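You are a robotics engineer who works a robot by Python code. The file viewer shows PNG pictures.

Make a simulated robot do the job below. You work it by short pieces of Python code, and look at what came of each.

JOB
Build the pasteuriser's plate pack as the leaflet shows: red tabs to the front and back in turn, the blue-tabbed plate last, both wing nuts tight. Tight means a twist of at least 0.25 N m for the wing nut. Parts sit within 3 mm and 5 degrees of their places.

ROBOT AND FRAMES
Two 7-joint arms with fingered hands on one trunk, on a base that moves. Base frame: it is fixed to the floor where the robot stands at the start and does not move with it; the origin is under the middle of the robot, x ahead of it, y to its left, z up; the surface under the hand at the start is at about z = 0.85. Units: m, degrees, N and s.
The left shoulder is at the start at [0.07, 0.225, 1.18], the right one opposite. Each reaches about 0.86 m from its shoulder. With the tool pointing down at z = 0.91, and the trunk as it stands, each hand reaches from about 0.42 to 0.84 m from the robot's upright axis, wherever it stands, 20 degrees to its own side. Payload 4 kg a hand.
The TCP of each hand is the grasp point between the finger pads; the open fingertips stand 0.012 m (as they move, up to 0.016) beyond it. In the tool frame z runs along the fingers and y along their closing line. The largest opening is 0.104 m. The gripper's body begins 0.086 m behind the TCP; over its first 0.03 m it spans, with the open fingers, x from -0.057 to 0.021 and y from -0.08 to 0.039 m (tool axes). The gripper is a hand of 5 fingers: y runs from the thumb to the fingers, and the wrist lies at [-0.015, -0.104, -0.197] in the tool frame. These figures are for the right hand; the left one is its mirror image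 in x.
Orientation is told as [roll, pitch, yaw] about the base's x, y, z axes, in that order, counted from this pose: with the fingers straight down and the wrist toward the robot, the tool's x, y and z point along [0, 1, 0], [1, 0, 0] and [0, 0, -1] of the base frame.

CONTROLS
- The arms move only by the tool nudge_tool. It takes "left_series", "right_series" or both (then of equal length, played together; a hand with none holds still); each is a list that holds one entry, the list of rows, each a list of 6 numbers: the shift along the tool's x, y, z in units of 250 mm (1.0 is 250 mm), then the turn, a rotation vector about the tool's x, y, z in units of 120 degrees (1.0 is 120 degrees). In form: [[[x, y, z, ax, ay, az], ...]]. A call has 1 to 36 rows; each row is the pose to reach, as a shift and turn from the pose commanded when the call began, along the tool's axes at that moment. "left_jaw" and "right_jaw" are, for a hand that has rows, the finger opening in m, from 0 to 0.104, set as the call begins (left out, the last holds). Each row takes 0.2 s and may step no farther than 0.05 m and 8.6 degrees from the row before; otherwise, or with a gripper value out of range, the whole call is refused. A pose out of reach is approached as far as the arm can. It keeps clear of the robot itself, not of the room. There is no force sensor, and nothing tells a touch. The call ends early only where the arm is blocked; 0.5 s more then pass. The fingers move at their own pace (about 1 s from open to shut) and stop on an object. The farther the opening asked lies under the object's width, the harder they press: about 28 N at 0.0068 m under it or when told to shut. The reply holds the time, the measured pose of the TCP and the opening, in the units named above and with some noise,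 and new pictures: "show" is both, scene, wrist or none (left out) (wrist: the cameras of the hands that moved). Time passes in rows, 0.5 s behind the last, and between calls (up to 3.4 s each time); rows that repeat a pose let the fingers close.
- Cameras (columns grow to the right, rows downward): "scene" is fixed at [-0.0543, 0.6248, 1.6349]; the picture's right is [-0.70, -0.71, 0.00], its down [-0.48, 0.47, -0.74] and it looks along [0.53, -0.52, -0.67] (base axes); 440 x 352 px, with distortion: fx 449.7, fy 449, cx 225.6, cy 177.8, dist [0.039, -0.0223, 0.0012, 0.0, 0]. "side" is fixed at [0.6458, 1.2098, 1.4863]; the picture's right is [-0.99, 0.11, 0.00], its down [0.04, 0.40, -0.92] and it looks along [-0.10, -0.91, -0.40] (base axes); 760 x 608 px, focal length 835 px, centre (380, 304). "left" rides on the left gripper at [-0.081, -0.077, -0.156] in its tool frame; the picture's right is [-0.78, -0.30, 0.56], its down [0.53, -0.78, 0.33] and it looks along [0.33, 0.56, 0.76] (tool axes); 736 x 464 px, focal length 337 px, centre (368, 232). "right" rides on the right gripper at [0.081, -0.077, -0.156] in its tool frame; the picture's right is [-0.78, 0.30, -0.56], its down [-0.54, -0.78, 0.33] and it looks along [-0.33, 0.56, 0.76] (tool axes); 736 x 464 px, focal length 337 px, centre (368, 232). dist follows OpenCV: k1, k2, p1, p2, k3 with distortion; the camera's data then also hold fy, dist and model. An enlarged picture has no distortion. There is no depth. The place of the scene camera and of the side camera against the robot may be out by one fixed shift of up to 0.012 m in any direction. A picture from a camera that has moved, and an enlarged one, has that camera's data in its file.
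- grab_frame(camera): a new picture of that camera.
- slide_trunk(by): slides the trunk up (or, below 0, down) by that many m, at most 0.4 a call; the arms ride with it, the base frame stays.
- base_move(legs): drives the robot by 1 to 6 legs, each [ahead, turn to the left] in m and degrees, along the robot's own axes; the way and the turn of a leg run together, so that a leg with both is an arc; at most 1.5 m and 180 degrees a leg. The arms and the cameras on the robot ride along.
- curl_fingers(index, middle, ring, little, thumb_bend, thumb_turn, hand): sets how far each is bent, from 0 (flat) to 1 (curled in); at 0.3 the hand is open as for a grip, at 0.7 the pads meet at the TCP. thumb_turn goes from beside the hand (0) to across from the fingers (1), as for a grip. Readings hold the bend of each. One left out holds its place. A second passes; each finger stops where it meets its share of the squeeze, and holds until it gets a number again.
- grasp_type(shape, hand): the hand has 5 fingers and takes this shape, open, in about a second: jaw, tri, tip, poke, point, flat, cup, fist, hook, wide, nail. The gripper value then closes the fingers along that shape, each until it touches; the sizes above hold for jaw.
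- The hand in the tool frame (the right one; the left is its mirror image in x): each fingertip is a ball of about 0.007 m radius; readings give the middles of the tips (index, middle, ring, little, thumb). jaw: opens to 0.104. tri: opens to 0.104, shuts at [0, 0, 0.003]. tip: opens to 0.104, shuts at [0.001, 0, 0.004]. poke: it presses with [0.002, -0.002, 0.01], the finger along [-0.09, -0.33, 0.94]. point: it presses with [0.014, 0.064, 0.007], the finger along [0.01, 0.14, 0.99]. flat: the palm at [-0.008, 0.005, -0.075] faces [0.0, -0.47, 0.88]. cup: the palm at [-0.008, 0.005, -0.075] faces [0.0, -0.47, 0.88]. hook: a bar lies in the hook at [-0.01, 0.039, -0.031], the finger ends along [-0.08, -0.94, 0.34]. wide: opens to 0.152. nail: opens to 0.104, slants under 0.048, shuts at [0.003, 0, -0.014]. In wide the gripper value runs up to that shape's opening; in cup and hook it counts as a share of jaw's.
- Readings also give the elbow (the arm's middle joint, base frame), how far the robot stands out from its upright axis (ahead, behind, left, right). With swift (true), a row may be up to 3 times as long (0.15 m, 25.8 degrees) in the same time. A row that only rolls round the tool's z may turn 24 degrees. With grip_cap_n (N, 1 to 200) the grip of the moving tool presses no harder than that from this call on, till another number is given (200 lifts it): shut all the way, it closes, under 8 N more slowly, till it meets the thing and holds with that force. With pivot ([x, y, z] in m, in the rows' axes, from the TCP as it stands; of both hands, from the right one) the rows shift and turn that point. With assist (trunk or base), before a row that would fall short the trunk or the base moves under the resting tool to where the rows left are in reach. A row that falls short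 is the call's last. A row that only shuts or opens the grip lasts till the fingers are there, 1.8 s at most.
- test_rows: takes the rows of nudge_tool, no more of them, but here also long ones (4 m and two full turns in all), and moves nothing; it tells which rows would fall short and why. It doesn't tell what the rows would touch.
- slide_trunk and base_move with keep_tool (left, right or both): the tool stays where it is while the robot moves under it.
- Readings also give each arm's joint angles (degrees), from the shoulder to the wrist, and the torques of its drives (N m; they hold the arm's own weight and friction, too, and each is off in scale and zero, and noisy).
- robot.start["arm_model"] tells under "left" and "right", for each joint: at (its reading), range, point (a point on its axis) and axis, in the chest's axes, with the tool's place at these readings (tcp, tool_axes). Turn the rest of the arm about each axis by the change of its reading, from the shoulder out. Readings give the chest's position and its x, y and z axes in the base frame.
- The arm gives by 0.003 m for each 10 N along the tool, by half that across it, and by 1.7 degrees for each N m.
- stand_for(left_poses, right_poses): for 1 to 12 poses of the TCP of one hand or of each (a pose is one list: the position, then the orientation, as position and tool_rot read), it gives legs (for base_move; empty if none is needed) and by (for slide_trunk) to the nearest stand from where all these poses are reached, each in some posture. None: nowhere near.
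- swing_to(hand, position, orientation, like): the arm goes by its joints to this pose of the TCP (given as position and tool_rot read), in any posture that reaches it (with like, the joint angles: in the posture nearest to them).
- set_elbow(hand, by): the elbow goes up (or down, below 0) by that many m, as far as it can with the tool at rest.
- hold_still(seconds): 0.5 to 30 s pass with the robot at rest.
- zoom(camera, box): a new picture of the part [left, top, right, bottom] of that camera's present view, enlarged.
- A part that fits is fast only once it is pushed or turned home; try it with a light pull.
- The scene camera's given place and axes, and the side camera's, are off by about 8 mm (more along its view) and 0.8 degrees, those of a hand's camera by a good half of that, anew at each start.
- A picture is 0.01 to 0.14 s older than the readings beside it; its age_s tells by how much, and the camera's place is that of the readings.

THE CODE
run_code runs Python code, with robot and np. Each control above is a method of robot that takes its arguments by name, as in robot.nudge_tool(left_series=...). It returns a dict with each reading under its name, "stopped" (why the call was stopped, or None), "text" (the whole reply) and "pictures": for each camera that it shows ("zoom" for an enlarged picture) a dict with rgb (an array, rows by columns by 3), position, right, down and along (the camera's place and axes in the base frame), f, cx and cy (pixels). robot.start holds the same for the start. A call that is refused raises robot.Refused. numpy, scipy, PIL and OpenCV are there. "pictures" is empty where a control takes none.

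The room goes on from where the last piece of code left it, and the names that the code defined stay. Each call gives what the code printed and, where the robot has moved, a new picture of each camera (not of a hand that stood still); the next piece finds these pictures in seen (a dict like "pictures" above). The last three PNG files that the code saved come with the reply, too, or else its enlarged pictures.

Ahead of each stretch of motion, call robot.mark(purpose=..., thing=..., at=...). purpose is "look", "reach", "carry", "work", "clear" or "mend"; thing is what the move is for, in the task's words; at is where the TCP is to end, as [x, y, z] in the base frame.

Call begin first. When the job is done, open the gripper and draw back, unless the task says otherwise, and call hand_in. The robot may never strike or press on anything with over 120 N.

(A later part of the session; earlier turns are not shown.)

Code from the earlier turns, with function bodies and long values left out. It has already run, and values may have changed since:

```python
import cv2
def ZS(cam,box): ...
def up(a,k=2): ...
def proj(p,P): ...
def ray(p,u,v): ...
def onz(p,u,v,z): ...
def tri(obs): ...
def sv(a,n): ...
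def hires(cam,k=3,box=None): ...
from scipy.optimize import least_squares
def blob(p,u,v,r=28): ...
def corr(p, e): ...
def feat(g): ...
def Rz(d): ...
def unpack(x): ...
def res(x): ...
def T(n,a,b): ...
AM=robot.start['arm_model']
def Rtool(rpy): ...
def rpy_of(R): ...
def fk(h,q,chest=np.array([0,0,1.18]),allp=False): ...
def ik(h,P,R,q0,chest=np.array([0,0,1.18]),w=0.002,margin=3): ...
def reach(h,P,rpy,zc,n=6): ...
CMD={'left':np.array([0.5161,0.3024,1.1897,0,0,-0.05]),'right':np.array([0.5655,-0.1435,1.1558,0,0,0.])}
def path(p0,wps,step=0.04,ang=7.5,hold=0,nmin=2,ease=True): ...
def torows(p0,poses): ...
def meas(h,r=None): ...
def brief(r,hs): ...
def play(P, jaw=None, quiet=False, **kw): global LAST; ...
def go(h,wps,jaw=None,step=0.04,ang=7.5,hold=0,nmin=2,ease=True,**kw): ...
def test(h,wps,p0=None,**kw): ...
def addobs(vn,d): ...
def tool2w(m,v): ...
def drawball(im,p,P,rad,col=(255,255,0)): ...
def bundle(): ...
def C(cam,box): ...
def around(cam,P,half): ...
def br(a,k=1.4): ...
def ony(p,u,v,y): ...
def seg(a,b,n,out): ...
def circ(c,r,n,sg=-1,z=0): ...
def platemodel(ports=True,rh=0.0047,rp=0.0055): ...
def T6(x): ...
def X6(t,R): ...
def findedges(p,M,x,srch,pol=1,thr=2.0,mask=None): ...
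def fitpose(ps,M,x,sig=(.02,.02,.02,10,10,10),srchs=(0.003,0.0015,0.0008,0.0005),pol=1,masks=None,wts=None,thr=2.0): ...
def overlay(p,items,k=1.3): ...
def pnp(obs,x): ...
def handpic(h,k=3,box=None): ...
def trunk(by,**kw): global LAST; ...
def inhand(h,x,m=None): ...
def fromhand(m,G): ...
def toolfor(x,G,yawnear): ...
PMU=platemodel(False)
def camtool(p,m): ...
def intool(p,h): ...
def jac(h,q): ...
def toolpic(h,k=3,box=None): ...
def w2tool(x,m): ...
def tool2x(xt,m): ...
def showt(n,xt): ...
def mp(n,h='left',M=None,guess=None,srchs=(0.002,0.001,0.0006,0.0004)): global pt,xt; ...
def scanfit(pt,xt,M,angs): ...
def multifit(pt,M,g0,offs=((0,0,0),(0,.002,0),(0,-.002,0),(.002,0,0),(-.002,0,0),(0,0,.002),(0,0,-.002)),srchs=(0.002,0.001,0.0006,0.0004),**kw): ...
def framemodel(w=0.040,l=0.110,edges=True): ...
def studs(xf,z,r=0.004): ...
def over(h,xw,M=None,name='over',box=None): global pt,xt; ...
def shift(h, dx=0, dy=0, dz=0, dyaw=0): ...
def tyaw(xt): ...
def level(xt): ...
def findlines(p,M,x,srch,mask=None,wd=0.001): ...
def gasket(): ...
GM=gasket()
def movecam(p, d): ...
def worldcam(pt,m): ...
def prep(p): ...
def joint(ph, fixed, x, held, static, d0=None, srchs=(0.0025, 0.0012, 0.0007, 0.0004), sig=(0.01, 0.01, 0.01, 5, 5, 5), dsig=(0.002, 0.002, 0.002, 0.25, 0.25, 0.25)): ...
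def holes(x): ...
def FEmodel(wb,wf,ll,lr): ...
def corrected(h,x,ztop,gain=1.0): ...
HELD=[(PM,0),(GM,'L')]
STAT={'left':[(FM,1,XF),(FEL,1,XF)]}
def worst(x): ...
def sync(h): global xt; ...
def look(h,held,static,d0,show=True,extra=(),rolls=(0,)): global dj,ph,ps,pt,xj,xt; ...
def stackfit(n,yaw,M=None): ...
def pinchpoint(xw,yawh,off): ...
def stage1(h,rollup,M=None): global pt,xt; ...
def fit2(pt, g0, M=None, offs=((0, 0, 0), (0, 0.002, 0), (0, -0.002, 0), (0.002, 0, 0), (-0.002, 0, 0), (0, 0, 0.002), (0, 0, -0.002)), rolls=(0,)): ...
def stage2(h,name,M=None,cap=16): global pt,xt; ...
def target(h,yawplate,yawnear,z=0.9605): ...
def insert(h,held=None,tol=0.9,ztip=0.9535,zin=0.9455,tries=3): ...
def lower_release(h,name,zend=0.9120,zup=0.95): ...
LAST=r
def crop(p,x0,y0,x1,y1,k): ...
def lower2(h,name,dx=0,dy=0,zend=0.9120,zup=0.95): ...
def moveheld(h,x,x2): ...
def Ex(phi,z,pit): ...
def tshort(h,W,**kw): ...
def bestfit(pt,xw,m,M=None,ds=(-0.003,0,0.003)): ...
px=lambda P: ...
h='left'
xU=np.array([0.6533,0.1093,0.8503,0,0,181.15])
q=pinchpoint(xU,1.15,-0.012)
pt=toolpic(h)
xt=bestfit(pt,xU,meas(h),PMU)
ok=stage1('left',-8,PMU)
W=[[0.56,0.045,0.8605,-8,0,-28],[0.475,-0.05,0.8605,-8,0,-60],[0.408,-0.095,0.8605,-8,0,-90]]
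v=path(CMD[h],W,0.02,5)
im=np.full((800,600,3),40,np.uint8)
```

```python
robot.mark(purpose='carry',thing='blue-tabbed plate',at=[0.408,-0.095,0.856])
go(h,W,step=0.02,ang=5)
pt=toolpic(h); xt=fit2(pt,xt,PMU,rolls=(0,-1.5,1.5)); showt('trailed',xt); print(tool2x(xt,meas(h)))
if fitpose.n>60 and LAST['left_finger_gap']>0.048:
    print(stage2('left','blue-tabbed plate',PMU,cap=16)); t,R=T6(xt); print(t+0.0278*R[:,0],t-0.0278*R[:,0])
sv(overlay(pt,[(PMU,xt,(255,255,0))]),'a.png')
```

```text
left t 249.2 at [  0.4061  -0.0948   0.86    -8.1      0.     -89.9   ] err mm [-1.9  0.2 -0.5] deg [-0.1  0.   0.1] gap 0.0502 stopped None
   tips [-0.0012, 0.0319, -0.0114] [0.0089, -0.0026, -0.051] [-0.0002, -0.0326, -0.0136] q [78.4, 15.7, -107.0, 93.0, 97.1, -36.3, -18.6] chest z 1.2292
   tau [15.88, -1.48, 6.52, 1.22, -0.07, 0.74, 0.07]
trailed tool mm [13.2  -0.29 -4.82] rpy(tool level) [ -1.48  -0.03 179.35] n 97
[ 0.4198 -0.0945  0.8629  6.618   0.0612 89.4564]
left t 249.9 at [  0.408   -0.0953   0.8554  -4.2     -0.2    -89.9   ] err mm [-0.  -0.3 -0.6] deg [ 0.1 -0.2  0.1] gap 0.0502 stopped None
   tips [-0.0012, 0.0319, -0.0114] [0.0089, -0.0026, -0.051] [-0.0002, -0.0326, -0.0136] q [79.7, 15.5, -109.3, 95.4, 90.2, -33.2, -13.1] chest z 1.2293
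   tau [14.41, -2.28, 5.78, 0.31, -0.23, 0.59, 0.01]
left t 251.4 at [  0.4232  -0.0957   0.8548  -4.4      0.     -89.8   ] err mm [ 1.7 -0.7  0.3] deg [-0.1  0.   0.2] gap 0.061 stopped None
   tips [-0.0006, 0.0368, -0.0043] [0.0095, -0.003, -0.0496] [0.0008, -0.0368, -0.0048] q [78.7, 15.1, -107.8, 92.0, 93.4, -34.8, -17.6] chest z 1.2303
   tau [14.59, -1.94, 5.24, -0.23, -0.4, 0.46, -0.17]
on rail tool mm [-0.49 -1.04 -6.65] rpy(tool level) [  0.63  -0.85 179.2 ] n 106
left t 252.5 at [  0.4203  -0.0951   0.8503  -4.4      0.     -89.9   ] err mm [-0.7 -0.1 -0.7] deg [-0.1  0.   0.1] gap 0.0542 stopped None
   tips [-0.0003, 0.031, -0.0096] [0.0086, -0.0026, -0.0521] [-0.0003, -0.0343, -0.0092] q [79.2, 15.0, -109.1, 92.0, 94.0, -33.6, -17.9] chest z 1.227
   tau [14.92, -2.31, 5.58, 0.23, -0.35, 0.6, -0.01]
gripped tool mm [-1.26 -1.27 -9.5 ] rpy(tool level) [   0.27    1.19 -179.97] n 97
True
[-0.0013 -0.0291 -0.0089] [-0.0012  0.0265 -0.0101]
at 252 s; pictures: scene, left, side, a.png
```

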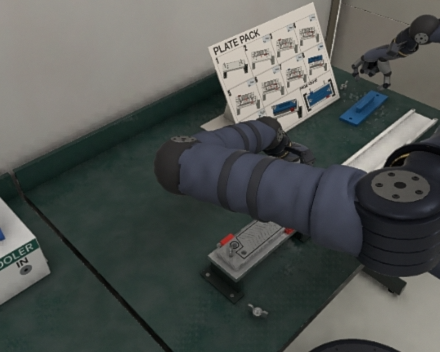

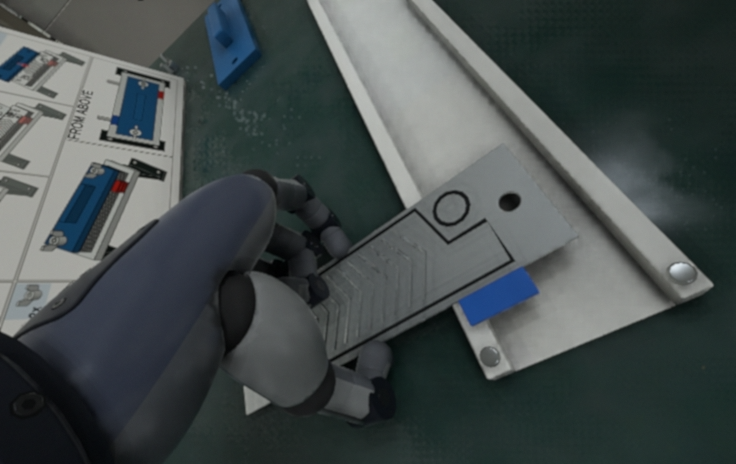

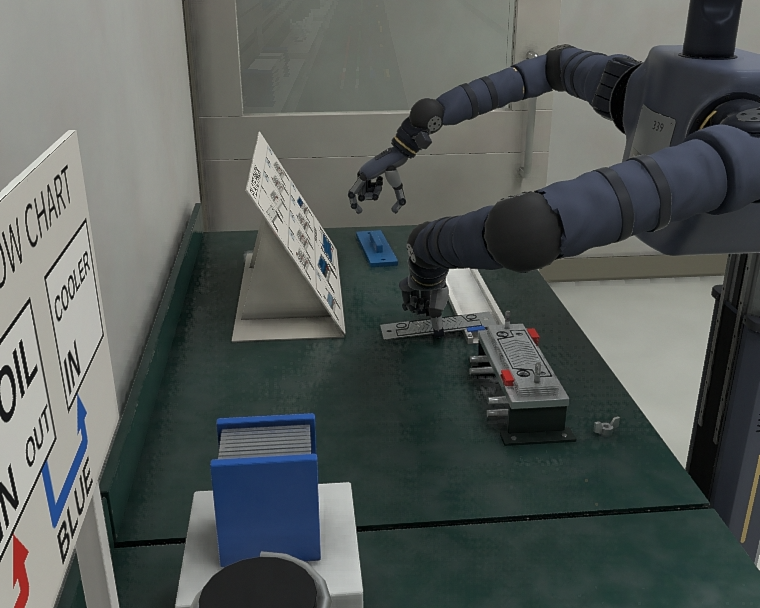

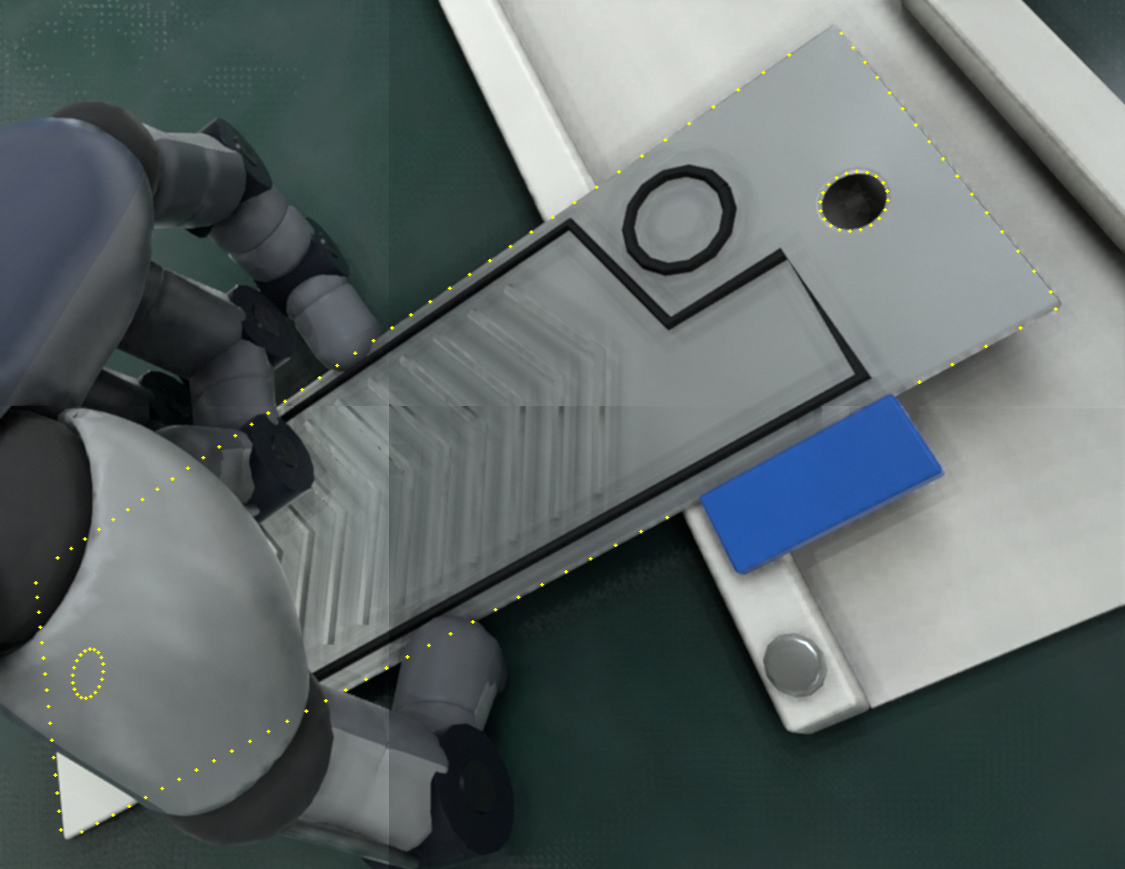

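```python
HELDU=[(PMU,HELD[0][1])]+list(HELD[1:]); print([k for m,k in HELD])
tg=target('left',0,-180,z=0.9625); c=CMD['left'].copy()
WP=[[c[0]+0.001,c[1],0.875,-2.5,0,-90],[0.425,-0.085,0.92,-1,0,-97],[0.41,-0.03,0.967,0,0,-125],[0.36,0.09,0.971,tg[3],tg[4],-165],tg]
print(tshort('left',WP,step=0.028,ang=6.5))
go('left',WP,step=0.028,ang=6.5)
look('left',HELDU,STAT['left'],np.array([-0.001,0.0035,0,0,0,0]),rolls=(0,-2,2))
```

```text
[0, 'L']
target [   0.3365    0.1426    0.953     0.2672    1.1945 -180.1179]
every row is in reach
left t 256.5 at [  0.3356   0.1429   0.9504   0.1      1.1    179.7   ] err mm [-0.9  0.3 -2.6] deg [-0.2 -0.1 -0.2] gap 0.0538 stopped None
   tips [-0.0003, 0.031, -0.0096] [0.0091, -0.0019, -0.0584] [-0.0003, -0.0339, -0.0101] q [83.0, 39.4, -96.8, 112.8, 115.1, -92.3, -107.8] chest z 1.2324
   tau [13.3, -0.86, 5.37, 0.75, 0.42, -0.35, 0.0]
pose [ 0.3359  0.1488  0.9605 -2.3562  0.1448 -0.5165] cam [-0.0004  0.0047  0.0006 -0.192  -0.1766 -0.0249] [63, 37, 48, 61, 36] 
 holes [array([0.38, 1.12, 6.04]), array([-0.85,  1.27, 13.06])]
 in hand tool mm [-1.23 -0.96 -9.34] rpy(tool level) [ -2.07   1.42 179.81] n 245
at 256 s; pictures: scene, left, side, a.png, b.png
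```

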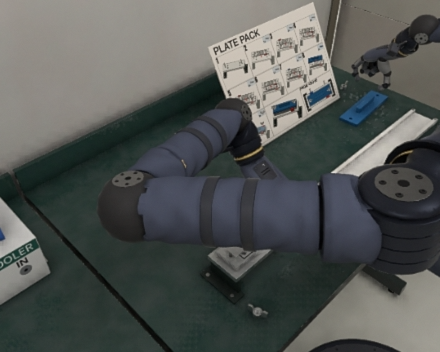

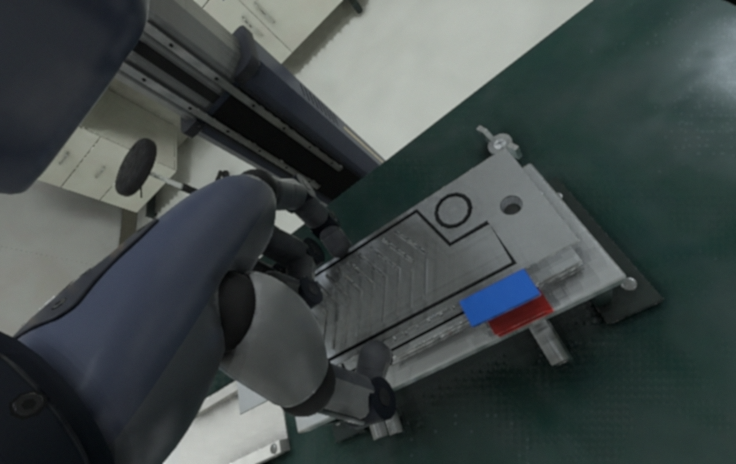

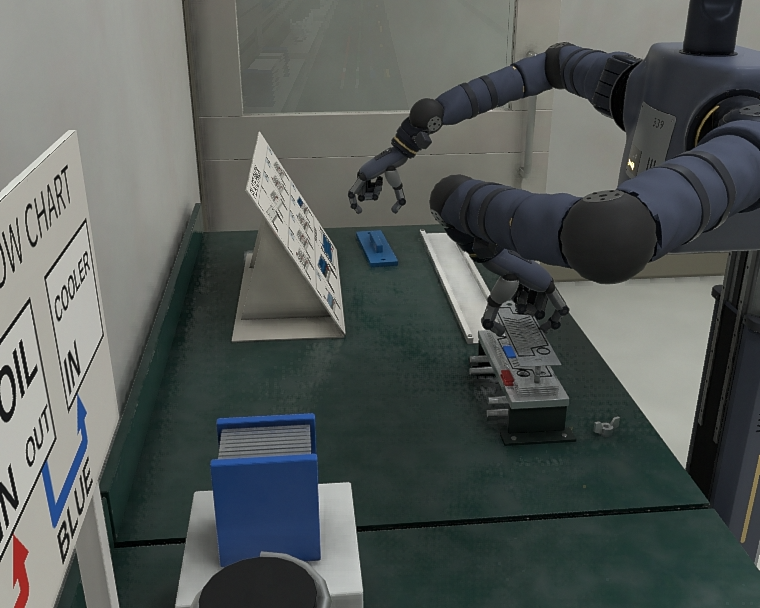

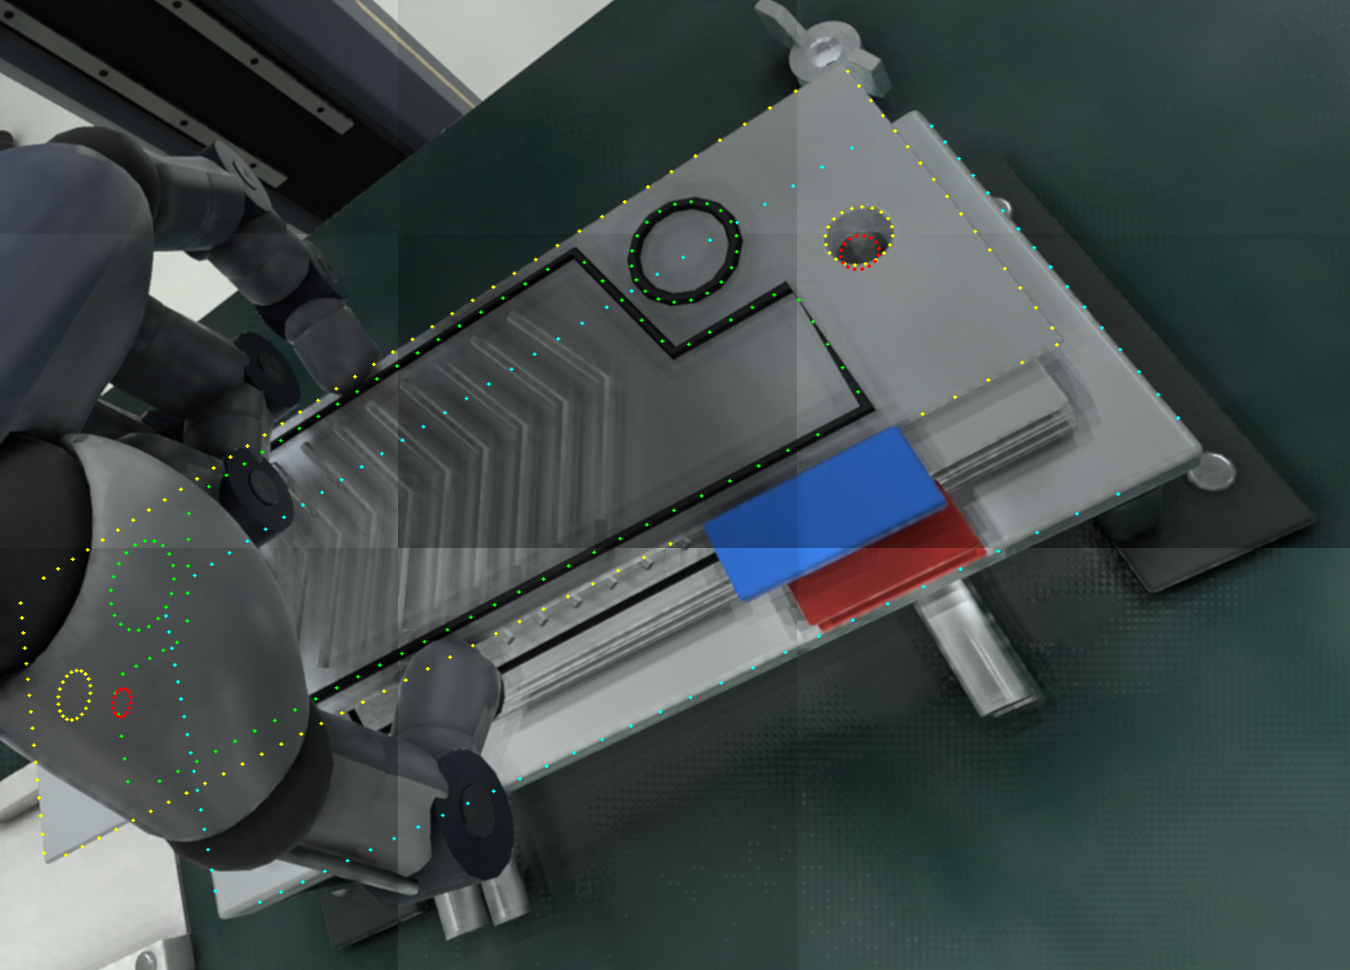

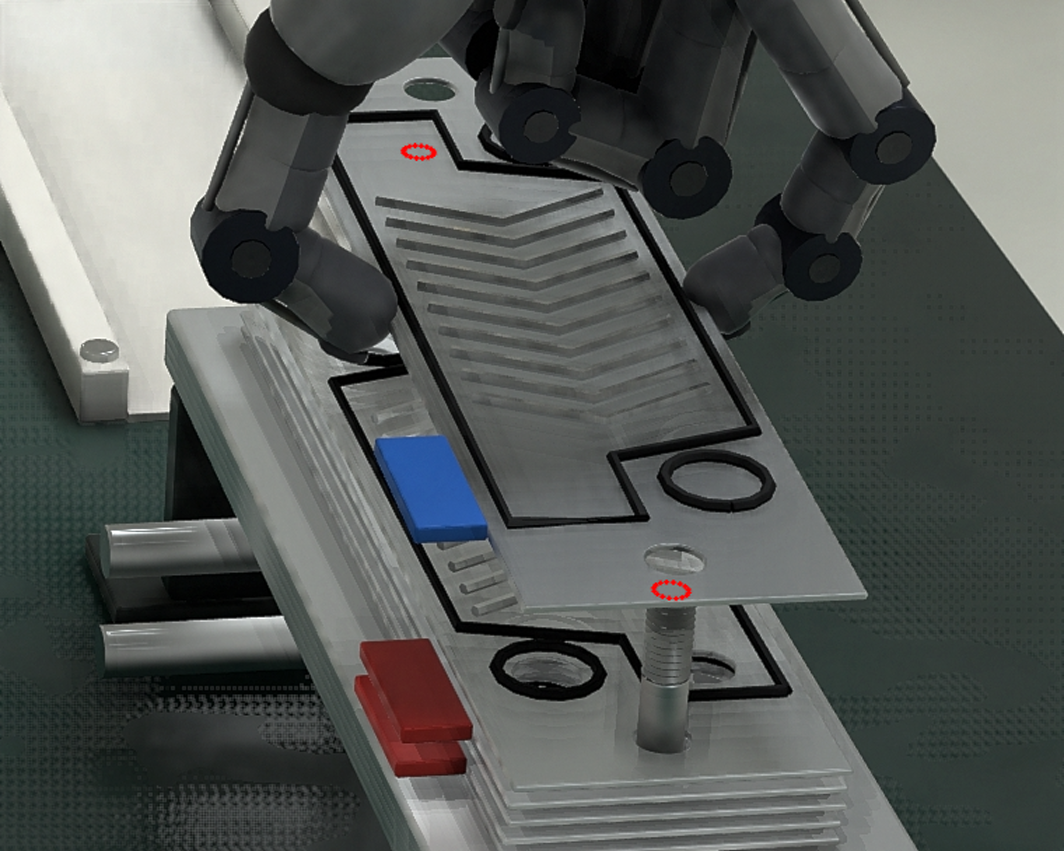

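```python
print(insert('left',held=HELDU,tol=1.0))
```

```text
left t 257.9 at [   0.3369    0.1419    0.9445   -2.        1.4    -179.9   ] err mm [ 0.1  0.1 -1.3] deg [ 0.1  0.  -0.1] gap 0.0538 stopped None
   tips [-0.0003, 0.031, -0.0096] [0.0091, -0.0019, -0.0584] [-0.0003, -0.0339, -0.0101] q [84.8, 37.9, -99.1, 112.3, 115.4, -91.7, -106.0] chest z 1.2264
   tau [13.05, -0.75, 5.37, 0.3, 0.36, -0.26, -0.02]
pose [ 0.3365  0.1471  0.9542 -0.5605 -0.145  -0.067 ] cam [-0.0012  0.0043  0.0002 -0.0645 -0.2216  0.0147] [70, 34, 39, 61, 40] 
 holes [array([ 0.27, -0.47,  2.48]), array([ 0.35, -0.46,  4.16])]
 in hand tool mm [-1.22 -0.98 -9.37] rpy(tool level) [ -2.5    1.47 179.77] n 244
left t 259.3 at [   0.3361    0.1438    0.9361   -2.7       1.3    -179.7   ] err mm [-0.4  1.4 -0.9] deg [-0.1  0.1  0.1] gap 0.0535 stopped None
   tips [-0.0003, 0.031, -0.0096] [0.0091, -0.0019, -0.0584] [-0.0003, -0.0339, -0.0101] q [83.8, 37.4, -99.7, 111.9, 114.1, -91.4, -105.8] chest z 1.2265
   tau [13.32, -0.73, 5.42, 0.81, 0.56, -0.38, 0.03]
pose [ 0.3354  0.1478  0.9446  0.3468 -0.0686 -0.0446] cam [-0.0014  0.0032 -0.0011  0.0116 -0.4325 -0.1694] [49, 37, 29, 64, 42] 
 holes [array([-0.86,  0.19, -5.77]), array([-0.7 ,  0.19, -6.79])]
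 in hand tool mm [-1.34 -0.98 -9.39] rpy(tool level) [ -2.37   1.65 179.75] n 221
True
at 259 s; pictures: scene, left, side, a.png, b.png
```

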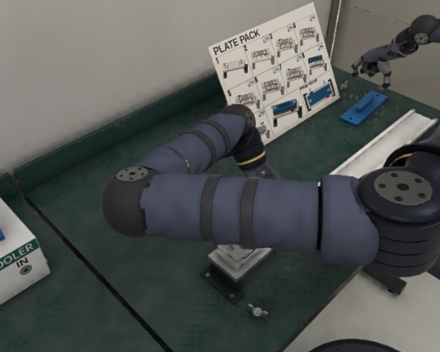

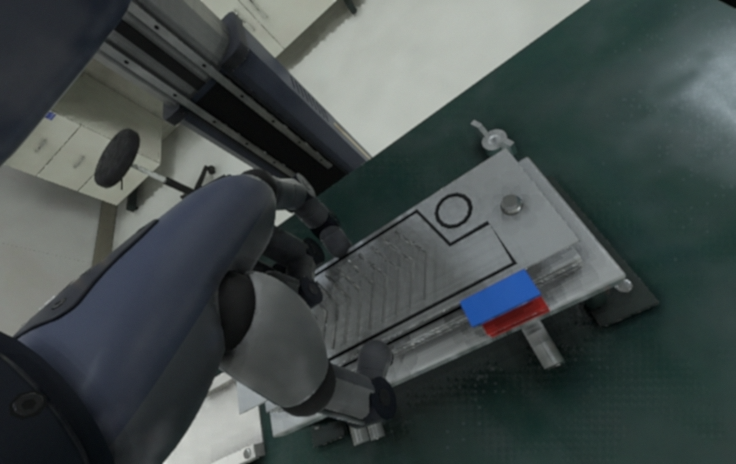

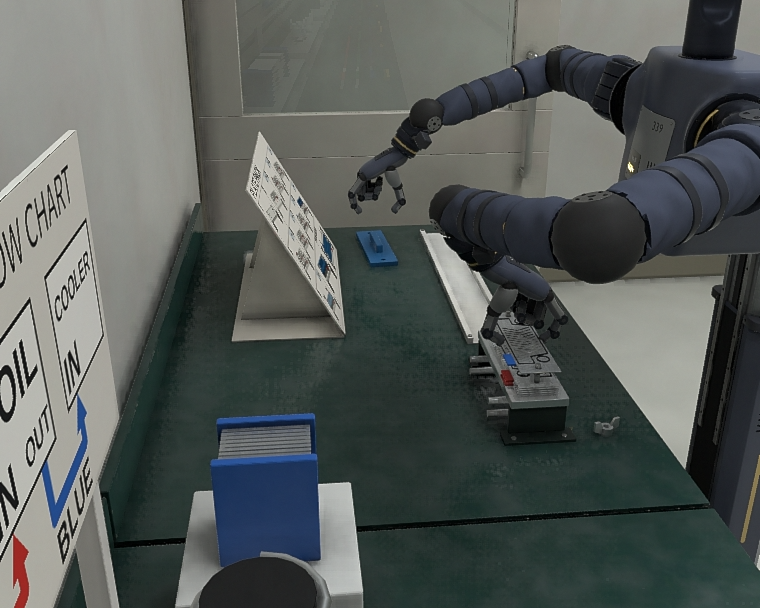

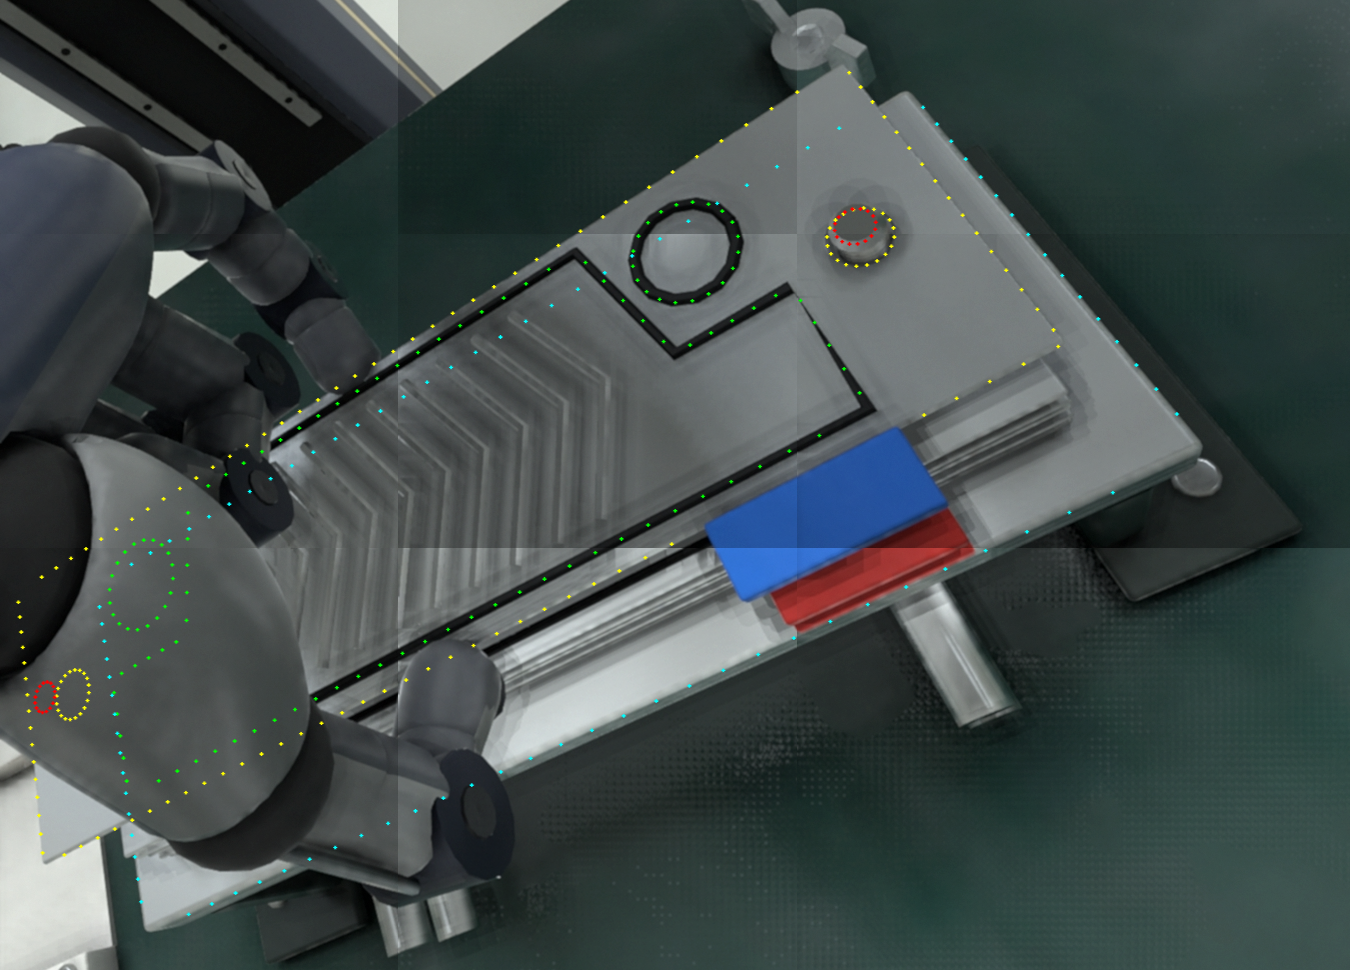

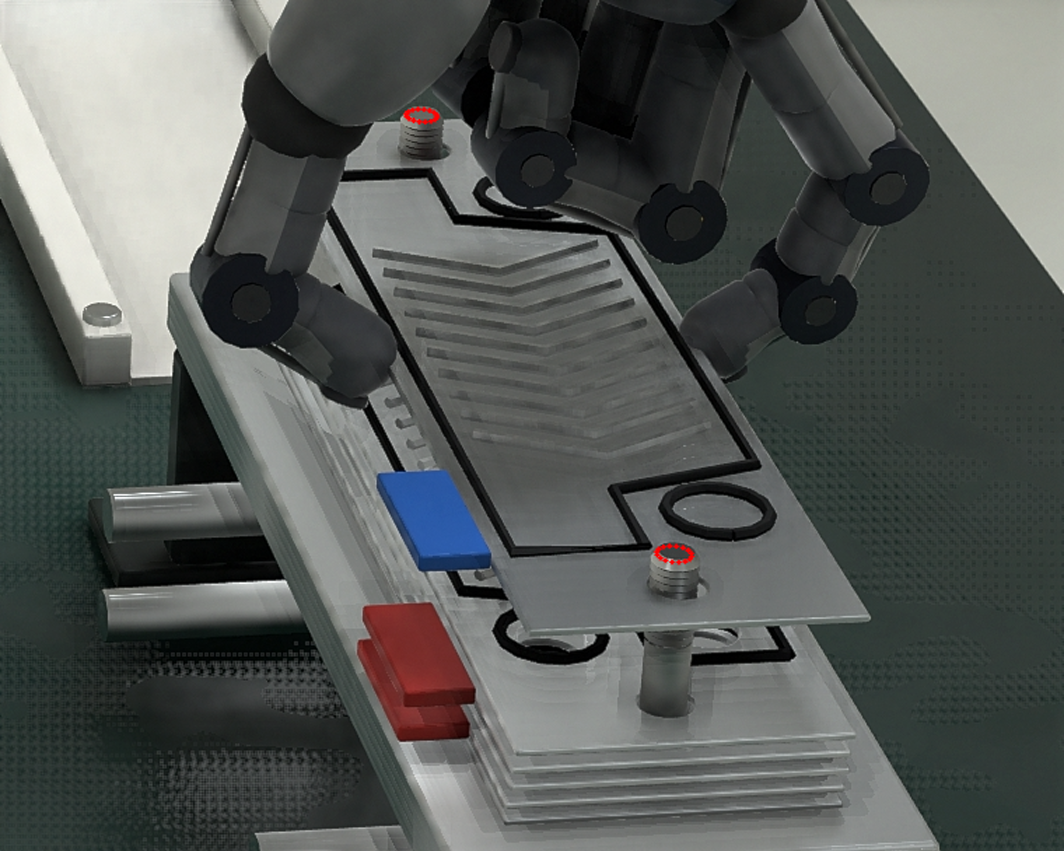

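```python
lower2('left','blue-tabbed plate',dx=0.0005,dy=-0.0002,zend=0.9212,zup=0.96)
ps=stackfit(5,0,PMU)
```

```text
left t 260.8 at [   0.3376    0.1445    0.9198   -2.6       1.2    -179.7   ] err mm [ 0.6  2.3 -1.4] deg [ 0.  -0.   0.1] gap 0.0532 stopped None
   tips [0.0002, 0.0307, -0.011] [0.0091, -0.0019, -0.0584] [-0.0014, -0.0346, -0.0096] q [82.1, 37.0, -100.4, 110.7, 112.4, -90.5, -106.7] chest z 1.2265
   tau [13.39, -1.3, 5.29, 0.09, 0.17, -0.17, -0.03]
left t 262.6 at [   0.3367    0.1425    0.9586   -2.7       1.3    -179.7   ] err mm [-0.3  0.3 -1.4] deg [-0.1  0.1  0.1] gap 0.0639 stopped None
   tips [-0.0002, 0.0382, -0.0017] [0.0087, -0.0025, -0.0465] [-0.0001, -0.0401, -0.0025] q [85.4, 37.7, -98.1, 112.5, 116.4, -93.1, -104.8] chest z 1.2299
   tau [13.98, -1.37, 5.81, 0.38, 0.49, -0.39, 0.07]
at 263 s; pictures: scene, left, side, b.png
```

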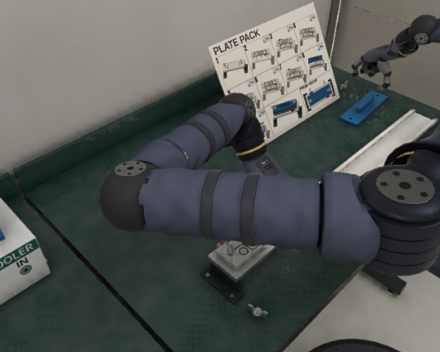

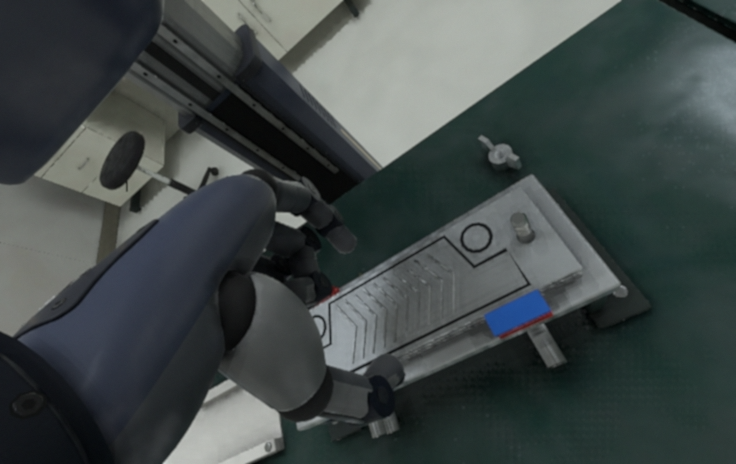

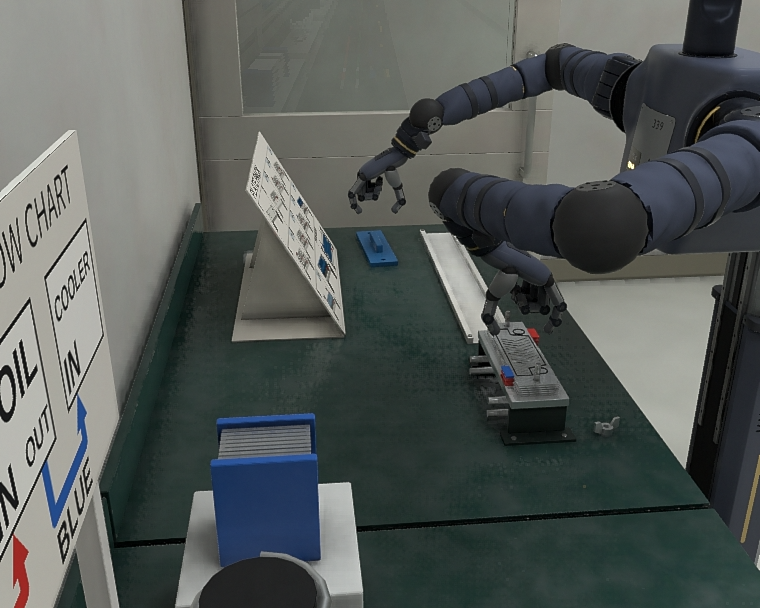

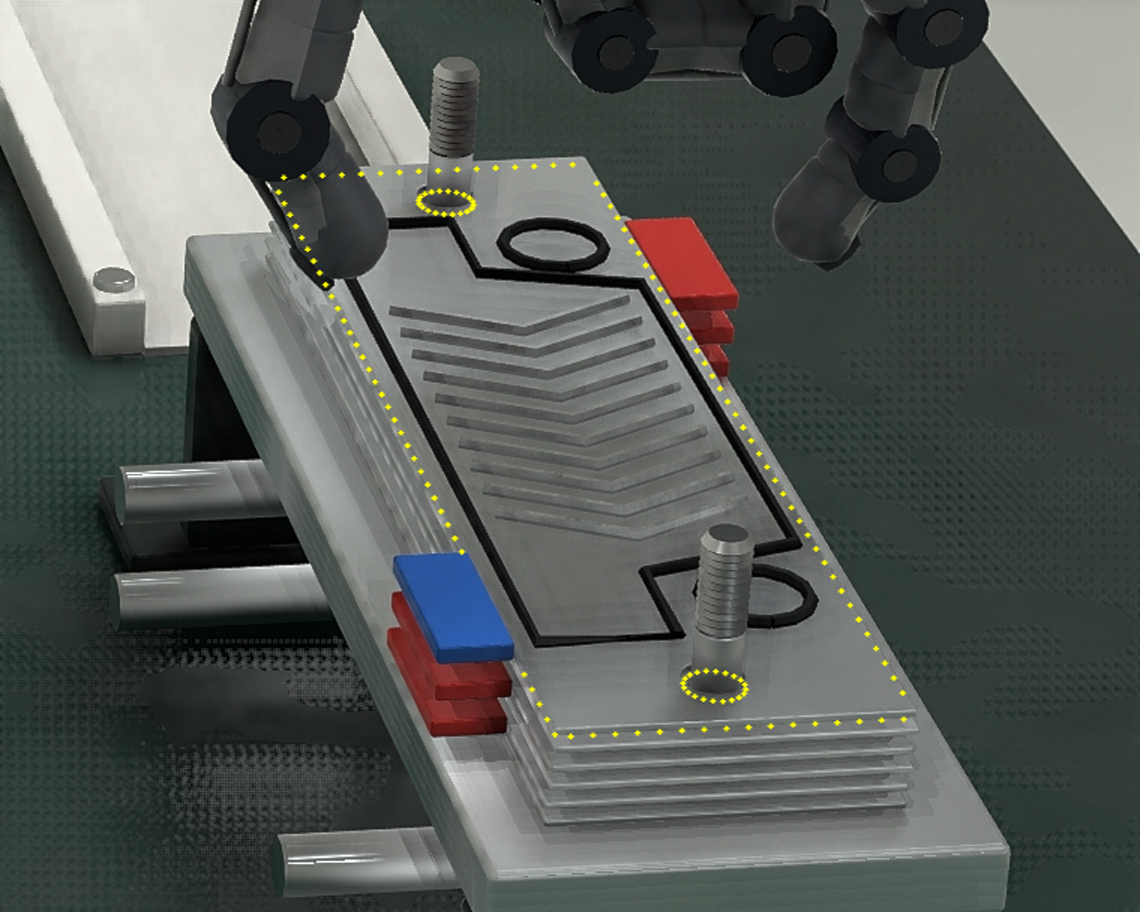

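```python
PR=hires('right',3,[100,130,520,430]); PRt=intool(PR,'right'); PRw=worldcam(PRt,meas('right')); sv(PR['rgb'],'a.png')
z=ZS('left',[440,115,563,192]); NL2=worldcam(intool(z,'left'),meas('left')); sv(up(br(z['rgb']),1.4),'b.png')
z2=around('side',[0.239,0.259,0.86],0.03); NS=z2; sv(up(br(z2['rgb']),1.3),'c.png')
print(meas('right'),LAST['right_joint angles'],LAST['left_joint angles']); print(AM['right']['range'],AM['left']['range'])
```

```text
[ 0.485  -0.4915  0.9401  0.1    -0.1    -2.    ] [106.4, 90.5, -122.9, 104.0, -109.6, 39.1, -154.9] [85.4, 37.7, -98.1, 112.5, 116.4, -93.1, -104.8]
[[-66.0, 170.0], [-23.0, 147.0], [-147.0, 147.0], [2.0, 144.0], [-164.0, 164.0], [-115.0, 115.0], [-172.0, 172.0]] [[-66.0, 170.0], [-23.0, 147.0], [-147.0, 147.0], [2.0, 144.0], [-164.0, 164.0], [-115.0, 115.0], [-172.0, 172.0]]
at 263 s; pictures: a.png, b.png, c.png
```

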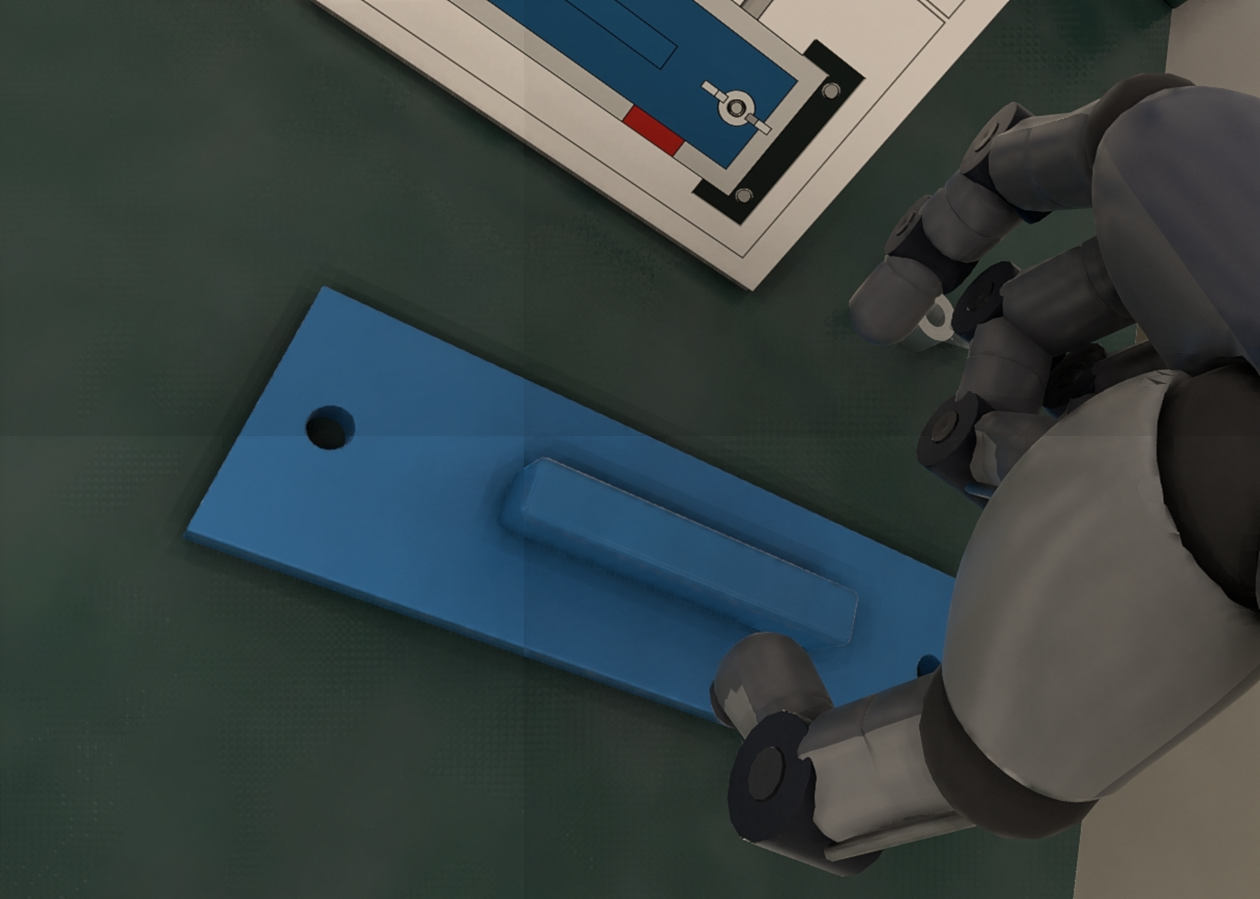

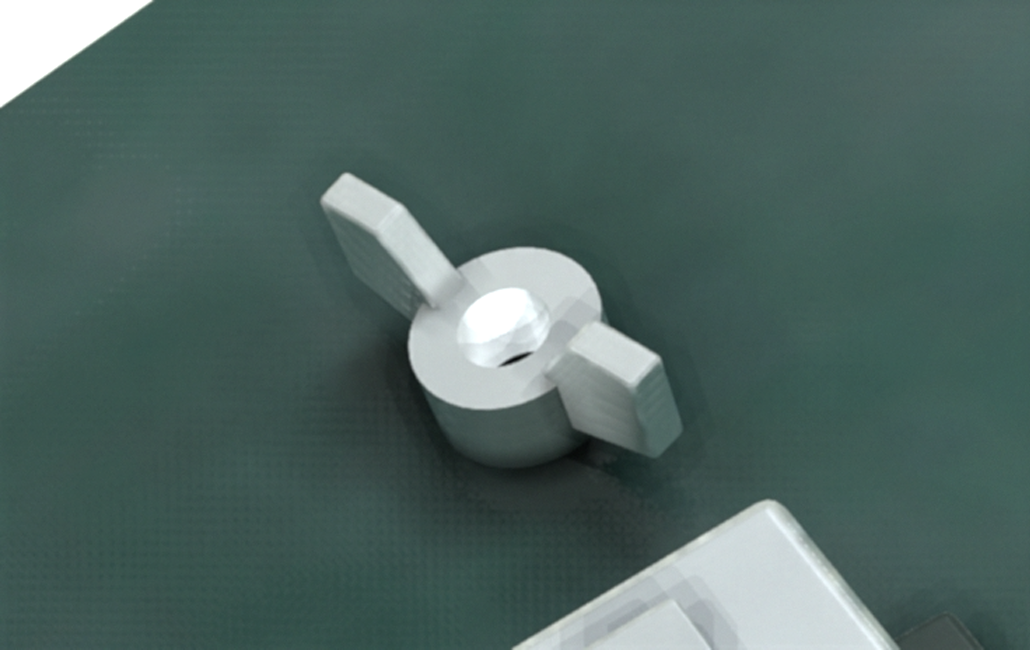

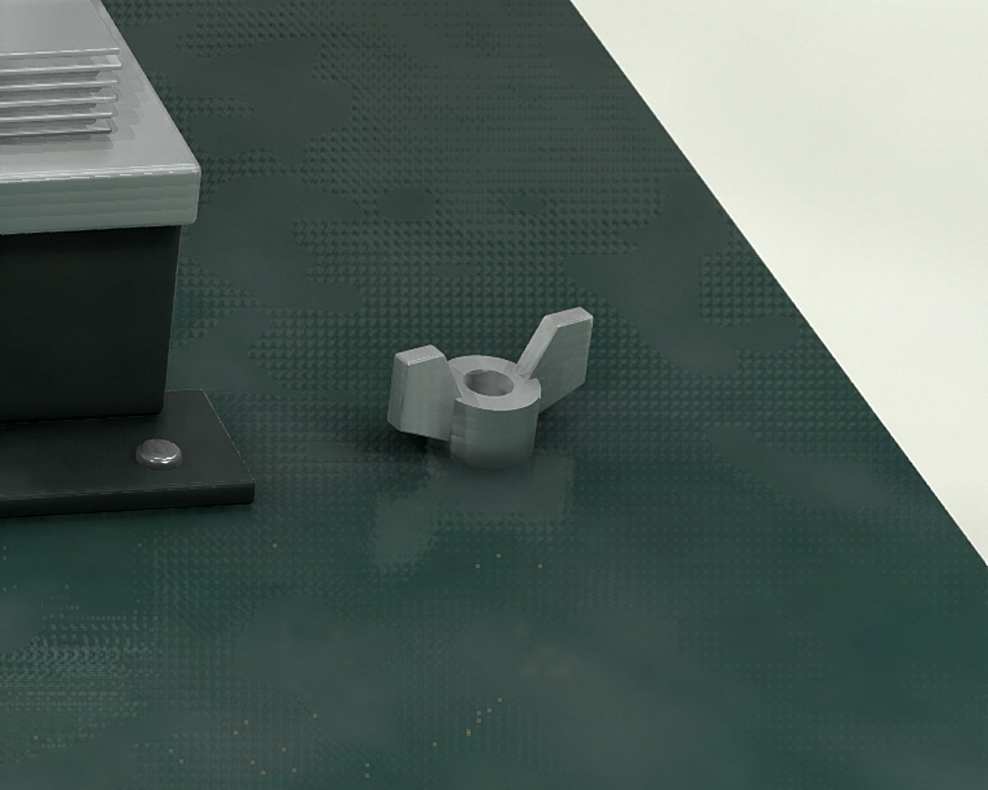

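```python
def nutpts(v):
    x,y,yaw,W,Wi,Hw,T,Hb,H=v[:9]; R=Rz(yaw); f=lambda a,b,z: R@[a,b,0]+[x,y,0.8495+z]
    return {'nt_o+':f(W,T/2,Hw),'nt_o-':f(W,-T/2,Hw),'nt_i+':f(Wi,T/2,Hw),'nt_i-':f(Wi,-T/2,Hw),'nb+':f(W,T/2,Hb),'nb-':f(W,-T/2,Hb),
            'ft_o+':f(-W,T/2,Hw),'ft_o-':f(-W,-T/2,Hw),'ft_i+':f(-Wi,T/2,Hw),'ft_i-':f(-Wi,-T/2,Hw),'fb+':f(-W,T/2,Hb),'c':f(0,0,H)}
oL={'ft_o+':(346,172),'ft_o-':(321,198),'ft_i-':(375,233),'ft_i+':(403,204),'nt_i+':(597,321),'nt_i-':(567,346),'nt_o-':(632,386),'nt_o+':(660,356),'nb+':(682,426),'nb-':(654,457),'c':(505,328)}
oS={'nt_o-':(395,353),'nt_i-':(430,345),'nt_i+':(443,354),'nt_o+':(407,363),'nb-':(389,422),'nb+':(402,431),'ft_i-':(545,315),'ft_o-':(580,307),'ft_o+':(593,315),'ft_i+':(556,324),'fb+':(585,382),'c':(488,383)}
def f(v):
    P=nutpts(v); r=[]
    for k,u in oL.items(): r+=list(proj(NL2,P[k]+v[9:12])[0]-np.array(u)/1.4)
    for k,u in oS.items(): r+=list(proj(NS,P[k])[0]-np.array(u)/1.3)
    return np.r_[r,(v[9:12]-[0.001,-0.004,0])/0.002,(v[8]-0.012)/0.001]
s=least_squares(f,[0.239,0.259,30,0.02,0.013,0.022,0.004,0.007,0.012,0,0,0],x_scale=[.001,.001,1]+[.001]*9); print(np.round(s.x,4),np.sqrt(np.mean(s.fun**2))); NV=s.x
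zt=0.8495+NV[8]
print('hub dia',np.linalg.norm(onz(NS,437/1.3,383/1.3,zt)-onz(NS,541/1.3,383/1.3,zt)),'hole',np.linalg.norm(onz(NS,463/1.3,383/1.3,zt)-onz(NS,514/1.3,383/1.3,zt)))
a=onz(NS,490/1.3,411/1.3,zt); print(a,ony(NS,490/1.3,467/1.3,a[1]))
# cover
for n_,u in dict(c1=(325,286),c2=(186,531),h1=(330,427),h2=(931,665),e1=(950,577),e2=(715,712)).items(): print(n_,onz(PRw,*u,0.8595))
for z_ in (0.8755,0.8795):
  for n_,u in dict(a=(543,458),b=(520,510),c=(857,592),d=(850,643)).items(): print(n_,onz(PRw,*u,z_))
```

```text
[ 0.2396  0.2571 17.376   0.0198  0.0123  0.0219  0.0036  0.0082  0.0118  0.0002 -0.0041 -0.0004] 0.758017760227382
hub dia 0.018401597928193285 hole 0.00902386268079961
[0.2424 0.2659 0.8613] [0.2411 0.2659 0.8496]
c1 [ 0.5072 -0.4022  0.8595]
c2 [ 0.4488 -0.4064  0.8595]
h1 [ 0.4793 -0.4189  0.8595]
h2 [ 0.4945 -0.5896  0.8595]
e1 [ 0.5212 -0.59    0.8595]
e2 [ 0.4589 -0.5286  0.8595]
a [ 0.4892 -0.4601  0.8755]
b [ 0.4765 -0.4604  0.8755]
c [ 0.4965 -0.5492  0.8755]
d [ 0.4837 -0.5509  0.8755]
a [ 0.4877 -0.4592  0.8795]
b [ 0.4752 -0.4595  0.8795]
c [ 0.4949 -0.5466  0.8795]
d [ 0.4823 -0.5483  0.8795]
at 263 s; pictures: none, as the robot has not moved
```

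```python
pick=[[0.487,-0.504,0.868,0,0,5],[0.48,-0.49,0.93,0,0,5]]
print('yaw0',tshort('right',pick+[[0.42,-0.2,1.0,0,0,5],[0.38,-0.05,1.0,0,0,3]],step=0.045))
print('yaw0',tshort('right',pick+[[0.42,-0.2,1.0,0,0,5],[0.336,0.147,0.985,0,0,0],[0.336,0.147,0.946,0,0,0]],step=0.045))
print('yaw-180',tshort('right',pick+[[0.45,-0.42,1.0,0,0,-60],[0.42,-0.3,1.0,0,0,-150],[0.38,-0.1,1.0,0,0,-180]],step=0.045,ang=8.4))
print('yaw+180',tshort('right',pick+[[0.45,-0.42,1.0,0,0,60],[0.42,-0.3,1.0,0,0,150],[0.38,-0.1,1.0,0,0,180]],step=0.045,ang=8.4))
```

```text
yaw0 every row is in reach
yaw0 every row is in reach
yaw-180 every row is in reach
yaw+180 right hand would fall short: row 5, 6, 7, 8, 9, 10, 11, 12, 13, 14, 15, 16, 17, 18, 19, 20, 21, 22, 23, 24, 25, 26, 27, 28 (row 5: joint 7 at its end (1 is at the shoulder); short by 0.021 m and 4.0 degrees; another posture of the arm reaches the last pose; with assist the robot looks for a place from which the rows are in reach)
at 263 s; pictures: scene, side
```

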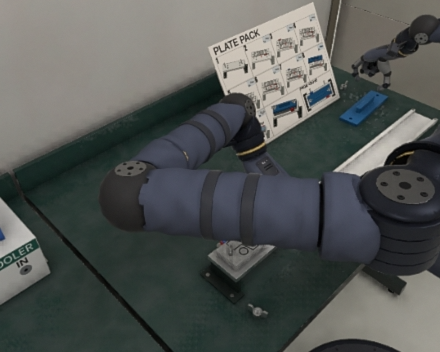

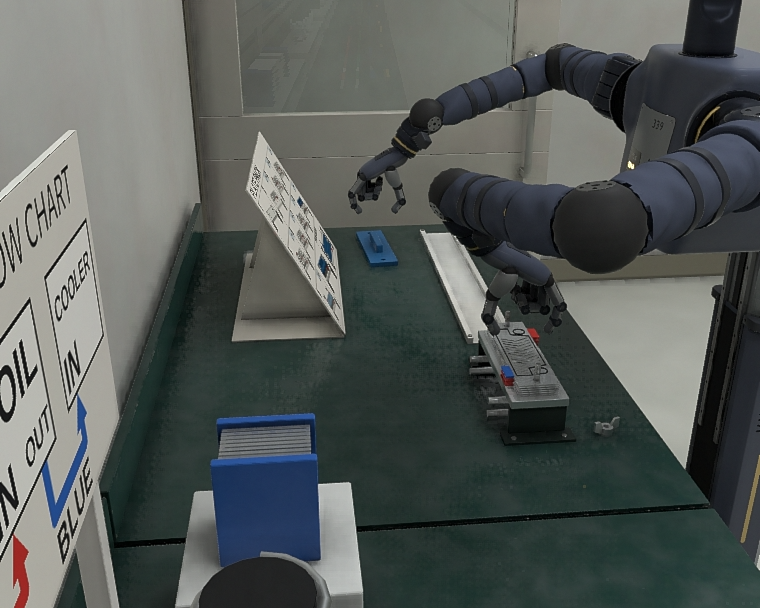

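```python
import re
def trows(h,v):
    return robot.test_rows(**{h+'_series':[torows(CMD[h],np.array(v))]})['text'].split('\n')[0]
def yawrange(h,P,y0,y1,pre=()):
    pre=[np.array(p,float) for p in pre]+[np.array([*P,0,0,y0],float)]
    n=36-len(pre); ys=np.linspace(y0,y1,n+1)[1:]
    t=trows(h,pre+[[*P,0,0,y] for y in ys])
    m=re.search(r'\(row (\d+): ([^;]*);',t)
    if not m: return 'ok to %d'%y1
    k=int(m.group(1))-1-len(pre); return ('stops at %d'%ys[k] if k>=0 else 'pre fails')+' '+m.group(2)[:38]
for dz in (0,0.07,0.13,0.2):
    for nm,y in (('L',0.2329),('R',0.0623)):
        P=[0.336,y,0.955-dz]; print('left',dz,nm,yawrange('left',P,-180,-320),'|',yawrange('left',P,-180,150))
```

```text
left 0 L stops at -276 joint 7 at its end (1 is at the should | stops at -38 joint 4 at its end (1 is at the should
left 0 R stops at -292 joint 7 at its end (1 is at the should | stops at -38 joint 4 at its end (1 is at the should
left 0.07 L stops at -292 joint 3, 7 at its end (1 is at the sho | stops at -10 joint 4 at its end (1 is at the should
left 0.07 R stops at -300 joint 7 at its end (1 is at the should | stops at 65 joint 6, 7 at its end (1 is at the sho
left 0.13 L stops at -296 joint 3, 7 at its end (1 is at the sho | stops at 102 the arm would meet the robot's body
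left 0.13 R stops at -316 the arm would meet the robot's body | stops at 65 the arm would meet the robot's body
left 0.2 L stops at -296 joint 3, 7 at its end (1 is at the sho | stops at 112 the arm would meet the robot's body
left 0.2 R stops at -308 joint 3, 7 at its end (1 is at the sho | stops at 84 the arm would meet the robot's body
at 263 s; pictures: scene, side
```

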